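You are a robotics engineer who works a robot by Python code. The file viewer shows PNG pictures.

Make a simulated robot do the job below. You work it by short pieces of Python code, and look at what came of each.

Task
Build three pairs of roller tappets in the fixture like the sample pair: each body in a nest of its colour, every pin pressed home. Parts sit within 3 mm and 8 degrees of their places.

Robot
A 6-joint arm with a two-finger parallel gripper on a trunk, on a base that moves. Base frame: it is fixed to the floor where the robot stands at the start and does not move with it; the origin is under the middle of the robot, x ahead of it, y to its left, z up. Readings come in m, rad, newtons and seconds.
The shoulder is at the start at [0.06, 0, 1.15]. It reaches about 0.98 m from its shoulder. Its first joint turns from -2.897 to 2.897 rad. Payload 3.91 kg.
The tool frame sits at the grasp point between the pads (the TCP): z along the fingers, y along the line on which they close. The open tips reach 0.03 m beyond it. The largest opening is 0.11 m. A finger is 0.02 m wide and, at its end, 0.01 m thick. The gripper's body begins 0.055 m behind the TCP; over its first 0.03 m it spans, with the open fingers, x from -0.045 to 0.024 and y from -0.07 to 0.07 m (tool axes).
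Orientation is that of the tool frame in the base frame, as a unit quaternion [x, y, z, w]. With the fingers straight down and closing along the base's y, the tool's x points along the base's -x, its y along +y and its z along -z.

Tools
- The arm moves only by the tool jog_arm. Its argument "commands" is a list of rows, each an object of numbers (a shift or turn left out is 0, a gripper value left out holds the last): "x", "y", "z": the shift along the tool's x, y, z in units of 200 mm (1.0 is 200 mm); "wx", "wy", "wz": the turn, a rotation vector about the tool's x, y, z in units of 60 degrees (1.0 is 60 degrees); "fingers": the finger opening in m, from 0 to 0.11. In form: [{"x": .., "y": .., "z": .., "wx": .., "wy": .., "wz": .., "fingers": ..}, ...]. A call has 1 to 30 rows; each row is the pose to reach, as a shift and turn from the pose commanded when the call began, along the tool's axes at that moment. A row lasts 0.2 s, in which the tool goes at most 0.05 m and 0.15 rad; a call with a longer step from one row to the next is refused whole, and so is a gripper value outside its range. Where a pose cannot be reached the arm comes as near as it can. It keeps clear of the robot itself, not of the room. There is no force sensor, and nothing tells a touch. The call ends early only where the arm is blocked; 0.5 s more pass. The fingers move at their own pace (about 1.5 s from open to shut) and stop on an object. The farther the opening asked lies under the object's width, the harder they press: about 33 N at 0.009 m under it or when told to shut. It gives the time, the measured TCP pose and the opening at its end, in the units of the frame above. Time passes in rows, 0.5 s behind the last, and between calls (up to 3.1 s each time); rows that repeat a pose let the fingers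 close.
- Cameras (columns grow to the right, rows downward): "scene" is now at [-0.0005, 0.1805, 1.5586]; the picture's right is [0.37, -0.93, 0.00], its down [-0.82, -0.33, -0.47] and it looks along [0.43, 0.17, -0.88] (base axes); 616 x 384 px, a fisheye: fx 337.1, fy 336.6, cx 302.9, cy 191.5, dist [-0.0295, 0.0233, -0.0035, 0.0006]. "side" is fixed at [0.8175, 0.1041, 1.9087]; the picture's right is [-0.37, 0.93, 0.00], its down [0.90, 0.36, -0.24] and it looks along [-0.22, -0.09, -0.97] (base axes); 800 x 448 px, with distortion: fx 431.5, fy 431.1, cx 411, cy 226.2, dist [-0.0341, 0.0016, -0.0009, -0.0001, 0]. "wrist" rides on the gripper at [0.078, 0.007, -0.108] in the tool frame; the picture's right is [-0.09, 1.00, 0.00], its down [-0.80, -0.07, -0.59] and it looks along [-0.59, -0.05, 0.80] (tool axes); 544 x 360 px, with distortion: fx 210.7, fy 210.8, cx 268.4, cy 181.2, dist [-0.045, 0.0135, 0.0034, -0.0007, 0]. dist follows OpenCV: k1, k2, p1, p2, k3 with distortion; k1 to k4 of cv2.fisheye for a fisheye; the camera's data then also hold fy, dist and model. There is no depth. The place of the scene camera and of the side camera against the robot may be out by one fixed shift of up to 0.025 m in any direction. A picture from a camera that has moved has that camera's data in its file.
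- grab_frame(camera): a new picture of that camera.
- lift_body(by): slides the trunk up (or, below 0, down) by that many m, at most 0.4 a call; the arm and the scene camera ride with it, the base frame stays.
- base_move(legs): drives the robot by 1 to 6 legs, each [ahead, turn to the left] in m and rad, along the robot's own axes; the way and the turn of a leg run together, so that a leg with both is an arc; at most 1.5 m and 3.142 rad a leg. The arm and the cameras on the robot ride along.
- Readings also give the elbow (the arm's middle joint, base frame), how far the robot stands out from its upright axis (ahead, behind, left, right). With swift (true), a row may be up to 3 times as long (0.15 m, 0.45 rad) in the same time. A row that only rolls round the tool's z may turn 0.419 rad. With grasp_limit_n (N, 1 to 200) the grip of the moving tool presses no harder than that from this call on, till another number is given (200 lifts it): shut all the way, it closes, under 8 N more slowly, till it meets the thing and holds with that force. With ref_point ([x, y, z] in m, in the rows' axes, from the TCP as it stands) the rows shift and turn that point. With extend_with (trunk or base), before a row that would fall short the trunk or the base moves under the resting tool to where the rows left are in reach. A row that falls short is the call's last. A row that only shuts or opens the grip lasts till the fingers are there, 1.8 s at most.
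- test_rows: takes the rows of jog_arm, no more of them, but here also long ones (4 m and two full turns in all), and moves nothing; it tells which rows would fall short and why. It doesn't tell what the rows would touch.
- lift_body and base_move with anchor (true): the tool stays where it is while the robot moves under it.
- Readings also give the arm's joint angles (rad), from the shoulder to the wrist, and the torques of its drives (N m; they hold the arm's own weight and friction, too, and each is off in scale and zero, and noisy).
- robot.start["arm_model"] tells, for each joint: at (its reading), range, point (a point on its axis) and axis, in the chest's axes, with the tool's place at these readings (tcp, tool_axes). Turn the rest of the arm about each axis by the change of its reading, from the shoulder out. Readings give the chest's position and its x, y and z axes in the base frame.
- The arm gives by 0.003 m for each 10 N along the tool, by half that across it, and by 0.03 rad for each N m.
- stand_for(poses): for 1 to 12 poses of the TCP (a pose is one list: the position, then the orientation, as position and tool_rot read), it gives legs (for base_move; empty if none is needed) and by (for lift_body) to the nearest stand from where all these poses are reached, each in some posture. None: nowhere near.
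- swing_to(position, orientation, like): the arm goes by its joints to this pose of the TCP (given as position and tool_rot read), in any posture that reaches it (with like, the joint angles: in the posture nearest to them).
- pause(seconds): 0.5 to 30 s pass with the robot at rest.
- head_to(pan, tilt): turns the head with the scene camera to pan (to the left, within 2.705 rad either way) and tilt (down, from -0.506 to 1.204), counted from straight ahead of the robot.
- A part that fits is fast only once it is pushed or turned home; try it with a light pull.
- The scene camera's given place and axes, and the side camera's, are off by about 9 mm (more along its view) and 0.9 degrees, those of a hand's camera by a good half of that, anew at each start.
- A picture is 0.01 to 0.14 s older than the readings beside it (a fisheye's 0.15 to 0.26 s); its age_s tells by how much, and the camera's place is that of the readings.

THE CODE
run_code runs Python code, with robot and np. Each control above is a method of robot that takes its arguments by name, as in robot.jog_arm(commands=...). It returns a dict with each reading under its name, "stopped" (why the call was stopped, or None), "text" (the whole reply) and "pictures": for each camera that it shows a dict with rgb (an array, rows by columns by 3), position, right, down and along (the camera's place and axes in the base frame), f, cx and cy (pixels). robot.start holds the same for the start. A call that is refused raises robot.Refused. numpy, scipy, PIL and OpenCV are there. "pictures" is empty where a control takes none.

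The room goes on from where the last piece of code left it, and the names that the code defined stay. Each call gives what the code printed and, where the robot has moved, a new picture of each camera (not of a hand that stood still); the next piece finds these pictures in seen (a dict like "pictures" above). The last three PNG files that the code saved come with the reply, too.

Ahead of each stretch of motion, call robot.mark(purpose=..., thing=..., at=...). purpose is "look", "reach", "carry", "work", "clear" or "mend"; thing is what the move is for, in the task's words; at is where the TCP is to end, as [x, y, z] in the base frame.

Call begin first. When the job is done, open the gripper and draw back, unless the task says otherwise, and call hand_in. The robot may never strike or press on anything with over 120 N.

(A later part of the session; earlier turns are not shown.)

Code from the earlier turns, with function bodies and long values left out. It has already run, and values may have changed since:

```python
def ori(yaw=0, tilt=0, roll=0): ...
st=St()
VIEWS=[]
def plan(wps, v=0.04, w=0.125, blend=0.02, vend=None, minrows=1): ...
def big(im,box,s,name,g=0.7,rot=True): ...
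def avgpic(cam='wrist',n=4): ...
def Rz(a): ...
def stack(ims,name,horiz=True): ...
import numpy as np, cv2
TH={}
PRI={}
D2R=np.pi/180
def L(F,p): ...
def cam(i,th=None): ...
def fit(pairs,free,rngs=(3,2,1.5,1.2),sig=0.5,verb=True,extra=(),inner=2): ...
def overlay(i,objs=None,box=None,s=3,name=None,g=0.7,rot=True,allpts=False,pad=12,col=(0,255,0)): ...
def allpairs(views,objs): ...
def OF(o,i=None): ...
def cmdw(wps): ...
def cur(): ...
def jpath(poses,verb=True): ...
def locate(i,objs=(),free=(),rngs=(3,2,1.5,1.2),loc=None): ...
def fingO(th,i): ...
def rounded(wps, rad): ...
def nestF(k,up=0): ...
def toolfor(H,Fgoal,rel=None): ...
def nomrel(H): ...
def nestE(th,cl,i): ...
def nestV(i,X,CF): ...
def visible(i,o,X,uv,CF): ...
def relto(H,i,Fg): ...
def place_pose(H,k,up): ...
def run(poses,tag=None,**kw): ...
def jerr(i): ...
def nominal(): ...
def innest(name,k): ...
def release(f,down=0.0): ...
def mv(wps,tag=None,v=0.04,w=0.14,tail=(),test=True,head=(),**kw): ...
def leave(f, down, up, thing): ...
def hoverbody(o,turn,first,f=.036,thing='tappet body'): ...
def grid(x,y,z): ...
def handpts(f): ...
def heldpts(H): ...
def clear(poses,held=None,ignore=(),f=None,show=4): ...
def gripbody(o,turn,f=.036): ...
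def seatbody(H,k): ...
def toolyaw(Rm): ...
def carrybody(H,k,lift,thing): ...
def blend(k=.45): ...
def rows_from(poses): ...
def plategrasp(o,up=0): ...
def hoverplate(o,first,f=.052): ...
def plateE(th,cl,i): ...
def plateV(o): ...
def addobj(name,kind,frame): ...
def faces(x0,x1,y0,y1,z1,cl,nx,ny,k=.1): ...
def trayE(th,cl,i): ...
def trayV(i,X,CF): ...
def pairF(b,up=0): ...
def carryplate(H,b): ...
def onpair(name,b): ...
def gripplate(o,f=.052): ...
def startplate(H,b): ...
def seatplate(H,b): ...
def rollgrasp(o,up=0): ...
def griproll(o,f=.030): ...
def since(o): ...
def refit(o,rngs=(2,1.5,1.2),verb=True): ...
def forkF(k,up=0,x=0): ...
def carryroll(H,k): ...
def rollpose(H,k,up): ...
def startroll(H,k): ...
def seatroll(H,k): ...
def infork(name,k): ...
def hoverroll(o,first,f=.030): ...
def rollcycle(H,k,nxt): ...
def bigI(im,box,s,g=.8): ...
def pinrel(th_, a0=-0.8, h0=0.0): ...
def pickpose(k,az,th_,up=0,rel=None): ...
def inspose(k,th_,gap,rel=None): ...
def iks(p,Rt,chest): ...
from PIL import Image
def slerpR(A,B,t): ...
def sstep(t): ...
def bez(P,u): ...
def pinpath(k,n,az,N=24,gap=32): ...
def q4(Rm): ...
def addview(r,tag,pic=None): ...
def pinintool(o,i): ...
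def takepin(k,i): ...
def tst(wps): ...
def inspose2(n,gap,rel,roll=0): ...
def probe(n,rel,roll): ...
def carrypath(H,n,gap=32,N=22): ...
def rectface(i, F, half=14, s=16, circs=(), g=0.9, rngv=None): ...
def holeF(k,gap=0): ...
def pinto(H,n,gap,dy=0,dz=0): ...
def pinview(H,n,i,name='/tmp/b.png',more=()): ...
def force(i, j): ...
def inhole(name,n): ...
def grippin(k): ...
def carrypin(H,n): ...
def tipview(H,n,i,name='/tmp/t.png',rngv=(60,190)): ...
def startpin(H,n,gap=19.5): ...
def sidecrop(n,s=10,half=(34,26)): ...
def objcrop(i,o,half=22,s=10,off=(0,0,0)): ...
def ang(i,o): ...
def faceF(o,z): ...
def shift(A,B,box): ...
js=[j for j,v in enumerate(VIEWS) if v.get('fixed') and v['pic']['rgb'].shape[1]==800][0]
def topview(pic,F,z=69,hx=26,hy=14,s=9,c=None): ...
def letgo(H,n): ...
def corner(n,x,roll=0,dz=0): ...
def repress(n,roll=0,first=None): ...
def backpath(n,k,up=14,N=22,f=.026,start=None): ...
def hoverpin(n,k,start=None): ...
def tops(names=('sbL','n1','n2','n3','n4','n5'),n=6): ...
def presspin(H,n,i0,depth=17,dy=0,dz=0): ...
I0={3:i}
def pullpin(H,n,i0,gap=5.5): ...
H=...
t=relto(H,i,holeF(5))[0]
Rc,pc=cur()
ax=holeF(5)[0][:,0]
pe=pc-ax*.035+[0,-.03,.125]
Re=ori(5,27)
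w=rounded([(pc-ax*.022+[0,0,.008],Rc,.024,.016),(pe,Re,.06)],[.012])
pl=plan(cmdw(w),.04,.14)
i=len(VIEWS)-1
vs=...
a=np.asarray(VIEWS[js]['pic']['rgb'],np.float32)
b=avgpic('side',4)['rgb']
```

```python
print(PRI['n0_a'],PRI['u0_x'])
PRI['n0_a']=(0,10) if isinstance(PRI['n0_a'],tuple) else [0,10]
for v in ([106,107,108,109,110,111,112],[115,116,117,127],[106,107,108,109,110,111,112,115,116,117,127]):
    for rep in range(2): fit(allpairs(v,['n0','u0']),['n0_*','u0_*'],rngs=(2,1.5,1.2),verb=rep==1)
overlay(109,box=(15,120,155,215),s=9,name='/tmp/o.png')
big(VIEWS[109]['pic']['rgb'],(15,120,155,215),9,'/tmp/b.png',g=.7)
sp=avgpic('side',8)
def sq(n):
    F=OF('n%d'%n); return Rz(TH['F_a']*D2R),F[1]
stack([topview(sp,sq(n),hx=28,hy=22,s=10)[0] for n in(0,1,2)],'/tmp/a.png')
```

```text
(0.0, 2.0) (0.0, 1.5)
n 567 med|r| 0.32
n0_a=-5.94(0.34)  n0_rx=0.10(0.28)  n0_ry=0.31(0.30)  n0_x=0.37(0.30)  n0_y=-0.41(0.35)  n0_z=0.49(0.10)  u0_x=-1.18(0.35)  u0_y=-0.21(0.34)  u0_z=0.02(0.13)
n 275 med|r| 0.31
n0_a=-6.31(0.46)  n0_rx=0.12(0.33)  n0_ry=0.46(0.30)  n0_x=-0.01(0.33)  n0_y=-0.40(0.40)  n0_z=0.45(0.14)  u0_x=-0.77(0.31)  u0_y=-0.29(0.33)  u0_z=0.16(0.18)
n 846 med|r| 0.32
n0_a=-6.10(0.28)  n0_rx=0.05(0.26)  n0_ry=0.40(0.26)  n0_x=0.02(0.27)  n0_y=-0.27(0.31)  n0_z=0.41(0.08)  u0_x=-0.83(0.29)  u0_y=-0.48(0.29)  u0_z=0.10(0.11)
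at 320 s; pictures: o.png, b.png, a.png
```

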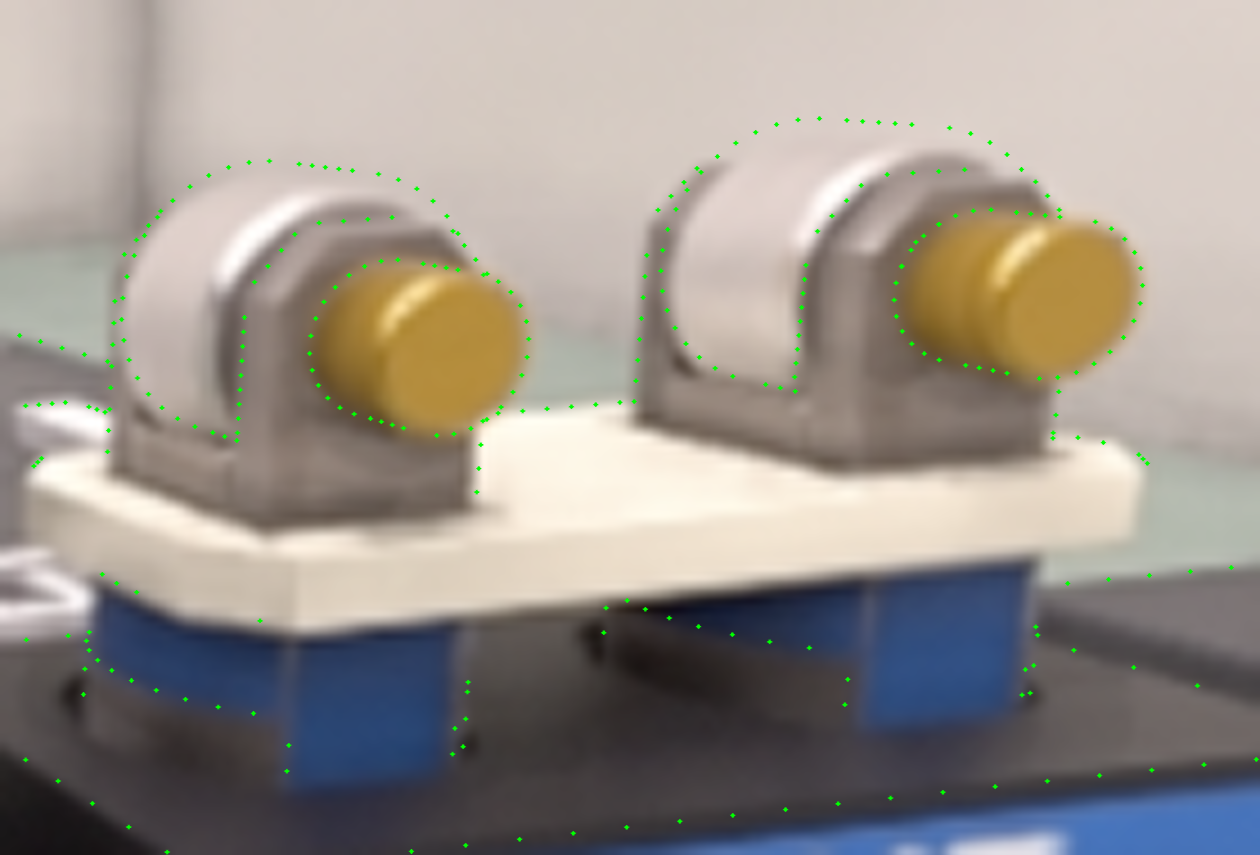

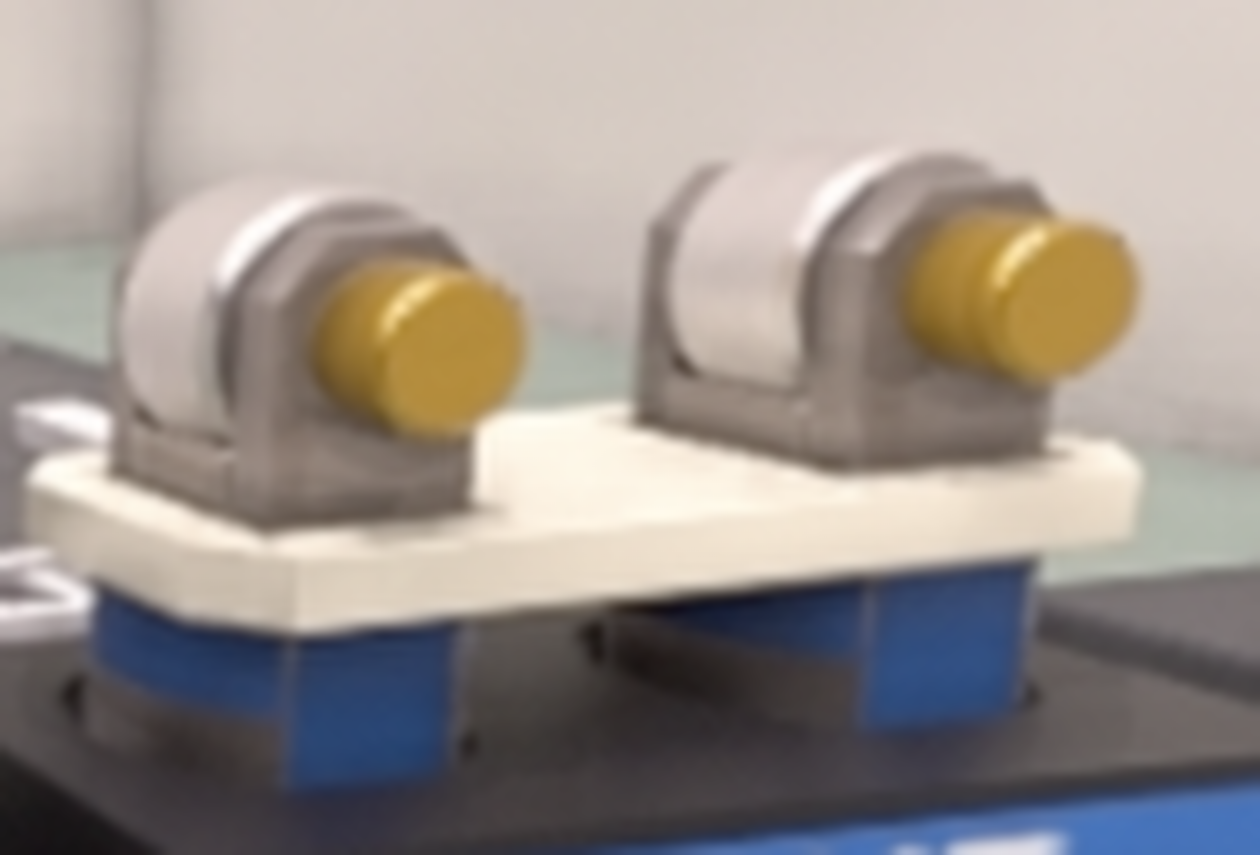

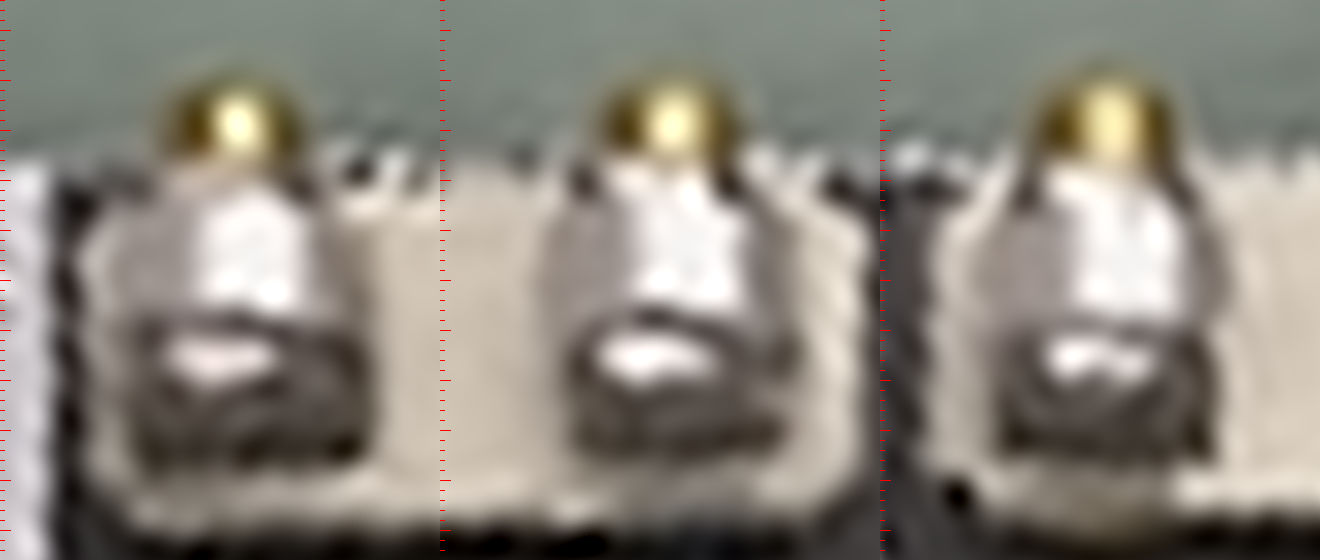

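```python
PRI['n0_a']=(0,2.0)
for k in('x','y','rx','ry','a'): TH['n0_'+k]=0
TH['n0_z']=.3; TH['u0_x']=0; TH['u0_y']=0; TH['u0_z']=.2
overlay(109,box=(15,120,155,215),s=9,name='/tmp/o.png')
print(ang(109,'u0'),ang(106,'u0'),ang(83,'spR'),ang(109,'u1'),ang(118,'u1'))
C=[(0,0,6.82,(0,255,0))]
for v,o in((109,'n0'),(83,'sbR'),(118,'n1')): print(o,np.round(L(faceF(o,62.7),cam(v)['position'])))
stack([rectface(v,faceF(o,62.7),half=24,s=10,circs=C) for v,o in((109,'n0'),(83,'sbR'),(118,'n1'))],'/tmp/b.png')
def yprof(n):
    o,_=topview(sp,sq(n),hx=28,hy=22,s=10); a=np.asarray(o,np.float32); Y=(np.arange(440)+.5)/10-22
    yel=np.clip(a[60:170,:,0]-a[60:170,:,2]-20,0,60).sum(0)*(np.abs(Y)<11); rear=np.clip(a[340:380].mean(2)-150,0,None).sum(0)*(np.abs(Y)<8)
    return (yel*Y).sum()/yel.sum(),(rear*Y).sum()/rear.sum()
for n in range(6):
    h,r_=yprof(n); print(n,round(h,2),round(r_,2),'deg',round(np.degrees((r_-h)/23.3),1))
```

```text
[-148.  185.   37.] [-188.  184.   35.] [-182.  208.   33.] [-149.  128.   37.] [-149.  198.   40.]
n0 [-148.  185.   37.]
sbR [-182.  208.   34.]
n1 [-149.  198.   40.]
0 0.98 -0.19 deg -2.9
1 1.21 -0.89 deg -5.2
2 0.67 -0.63 deg -3.2
3 0.42 -0.56 deg -2.4
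4 -0.27 -1.53 deg -3.1
5 0.04 -0.45 deg -1.2
at 320 s; pictures: o.png, b.png
```

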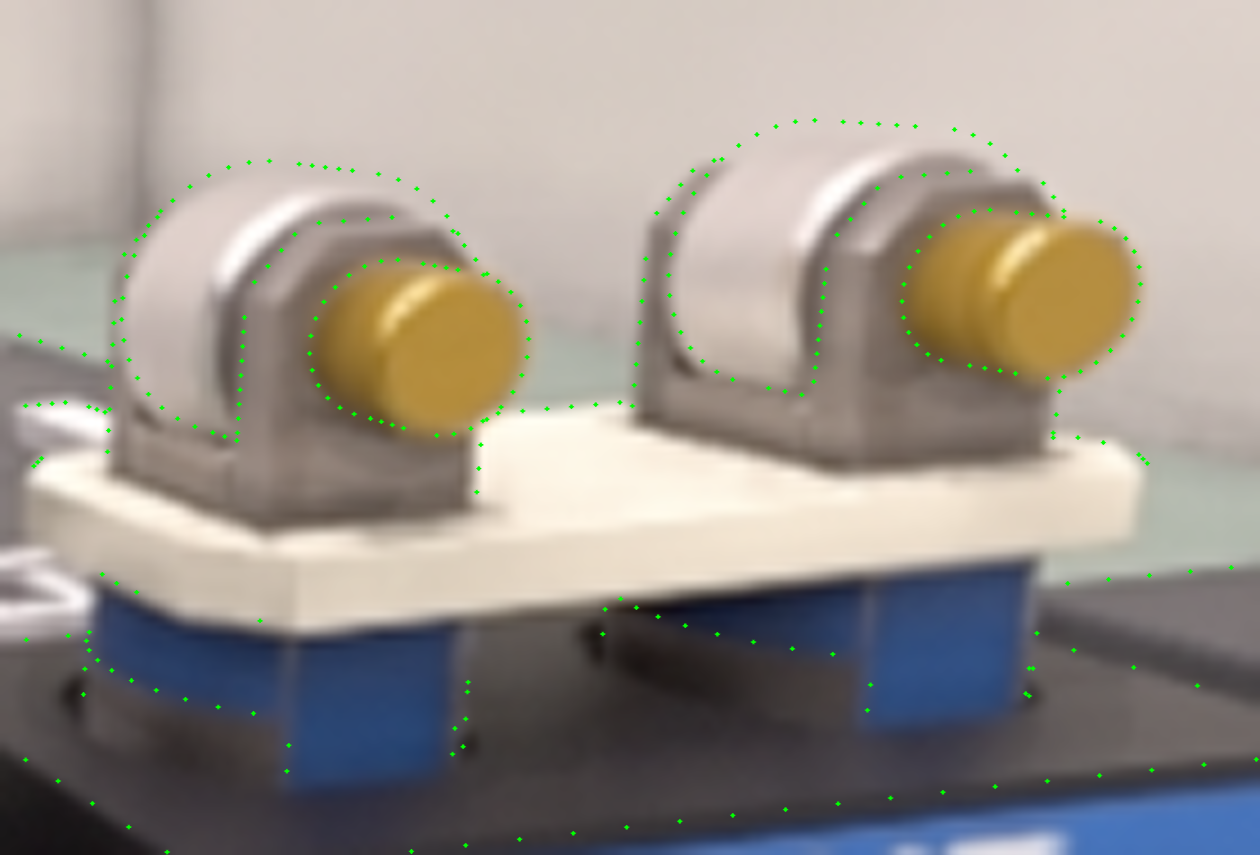

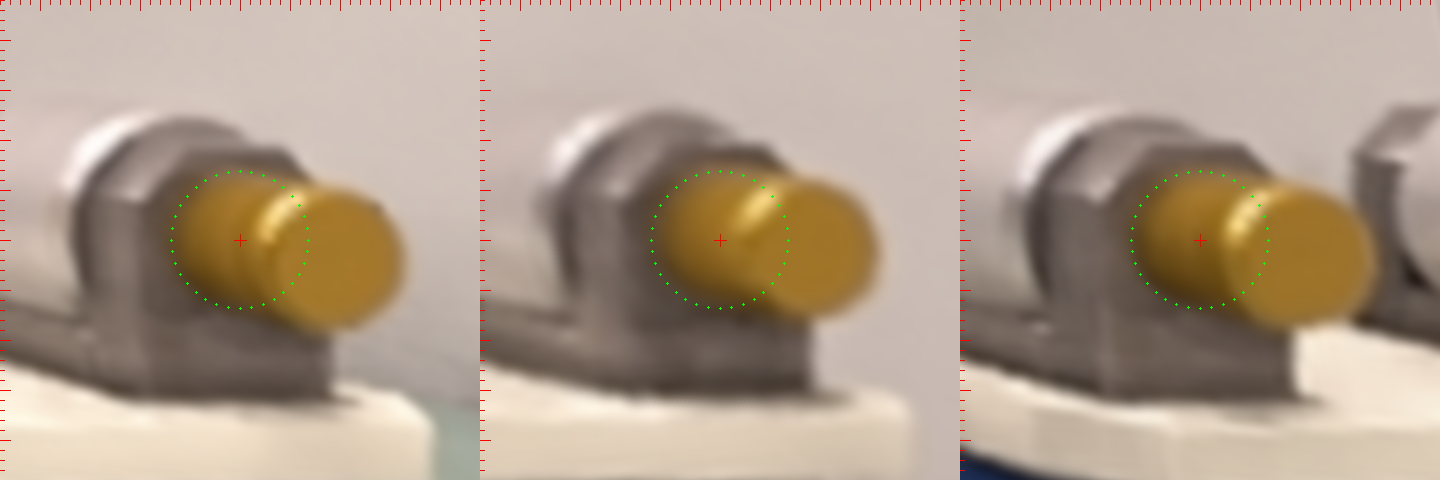

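Request:
hand_in()

```text
Handed in.
```

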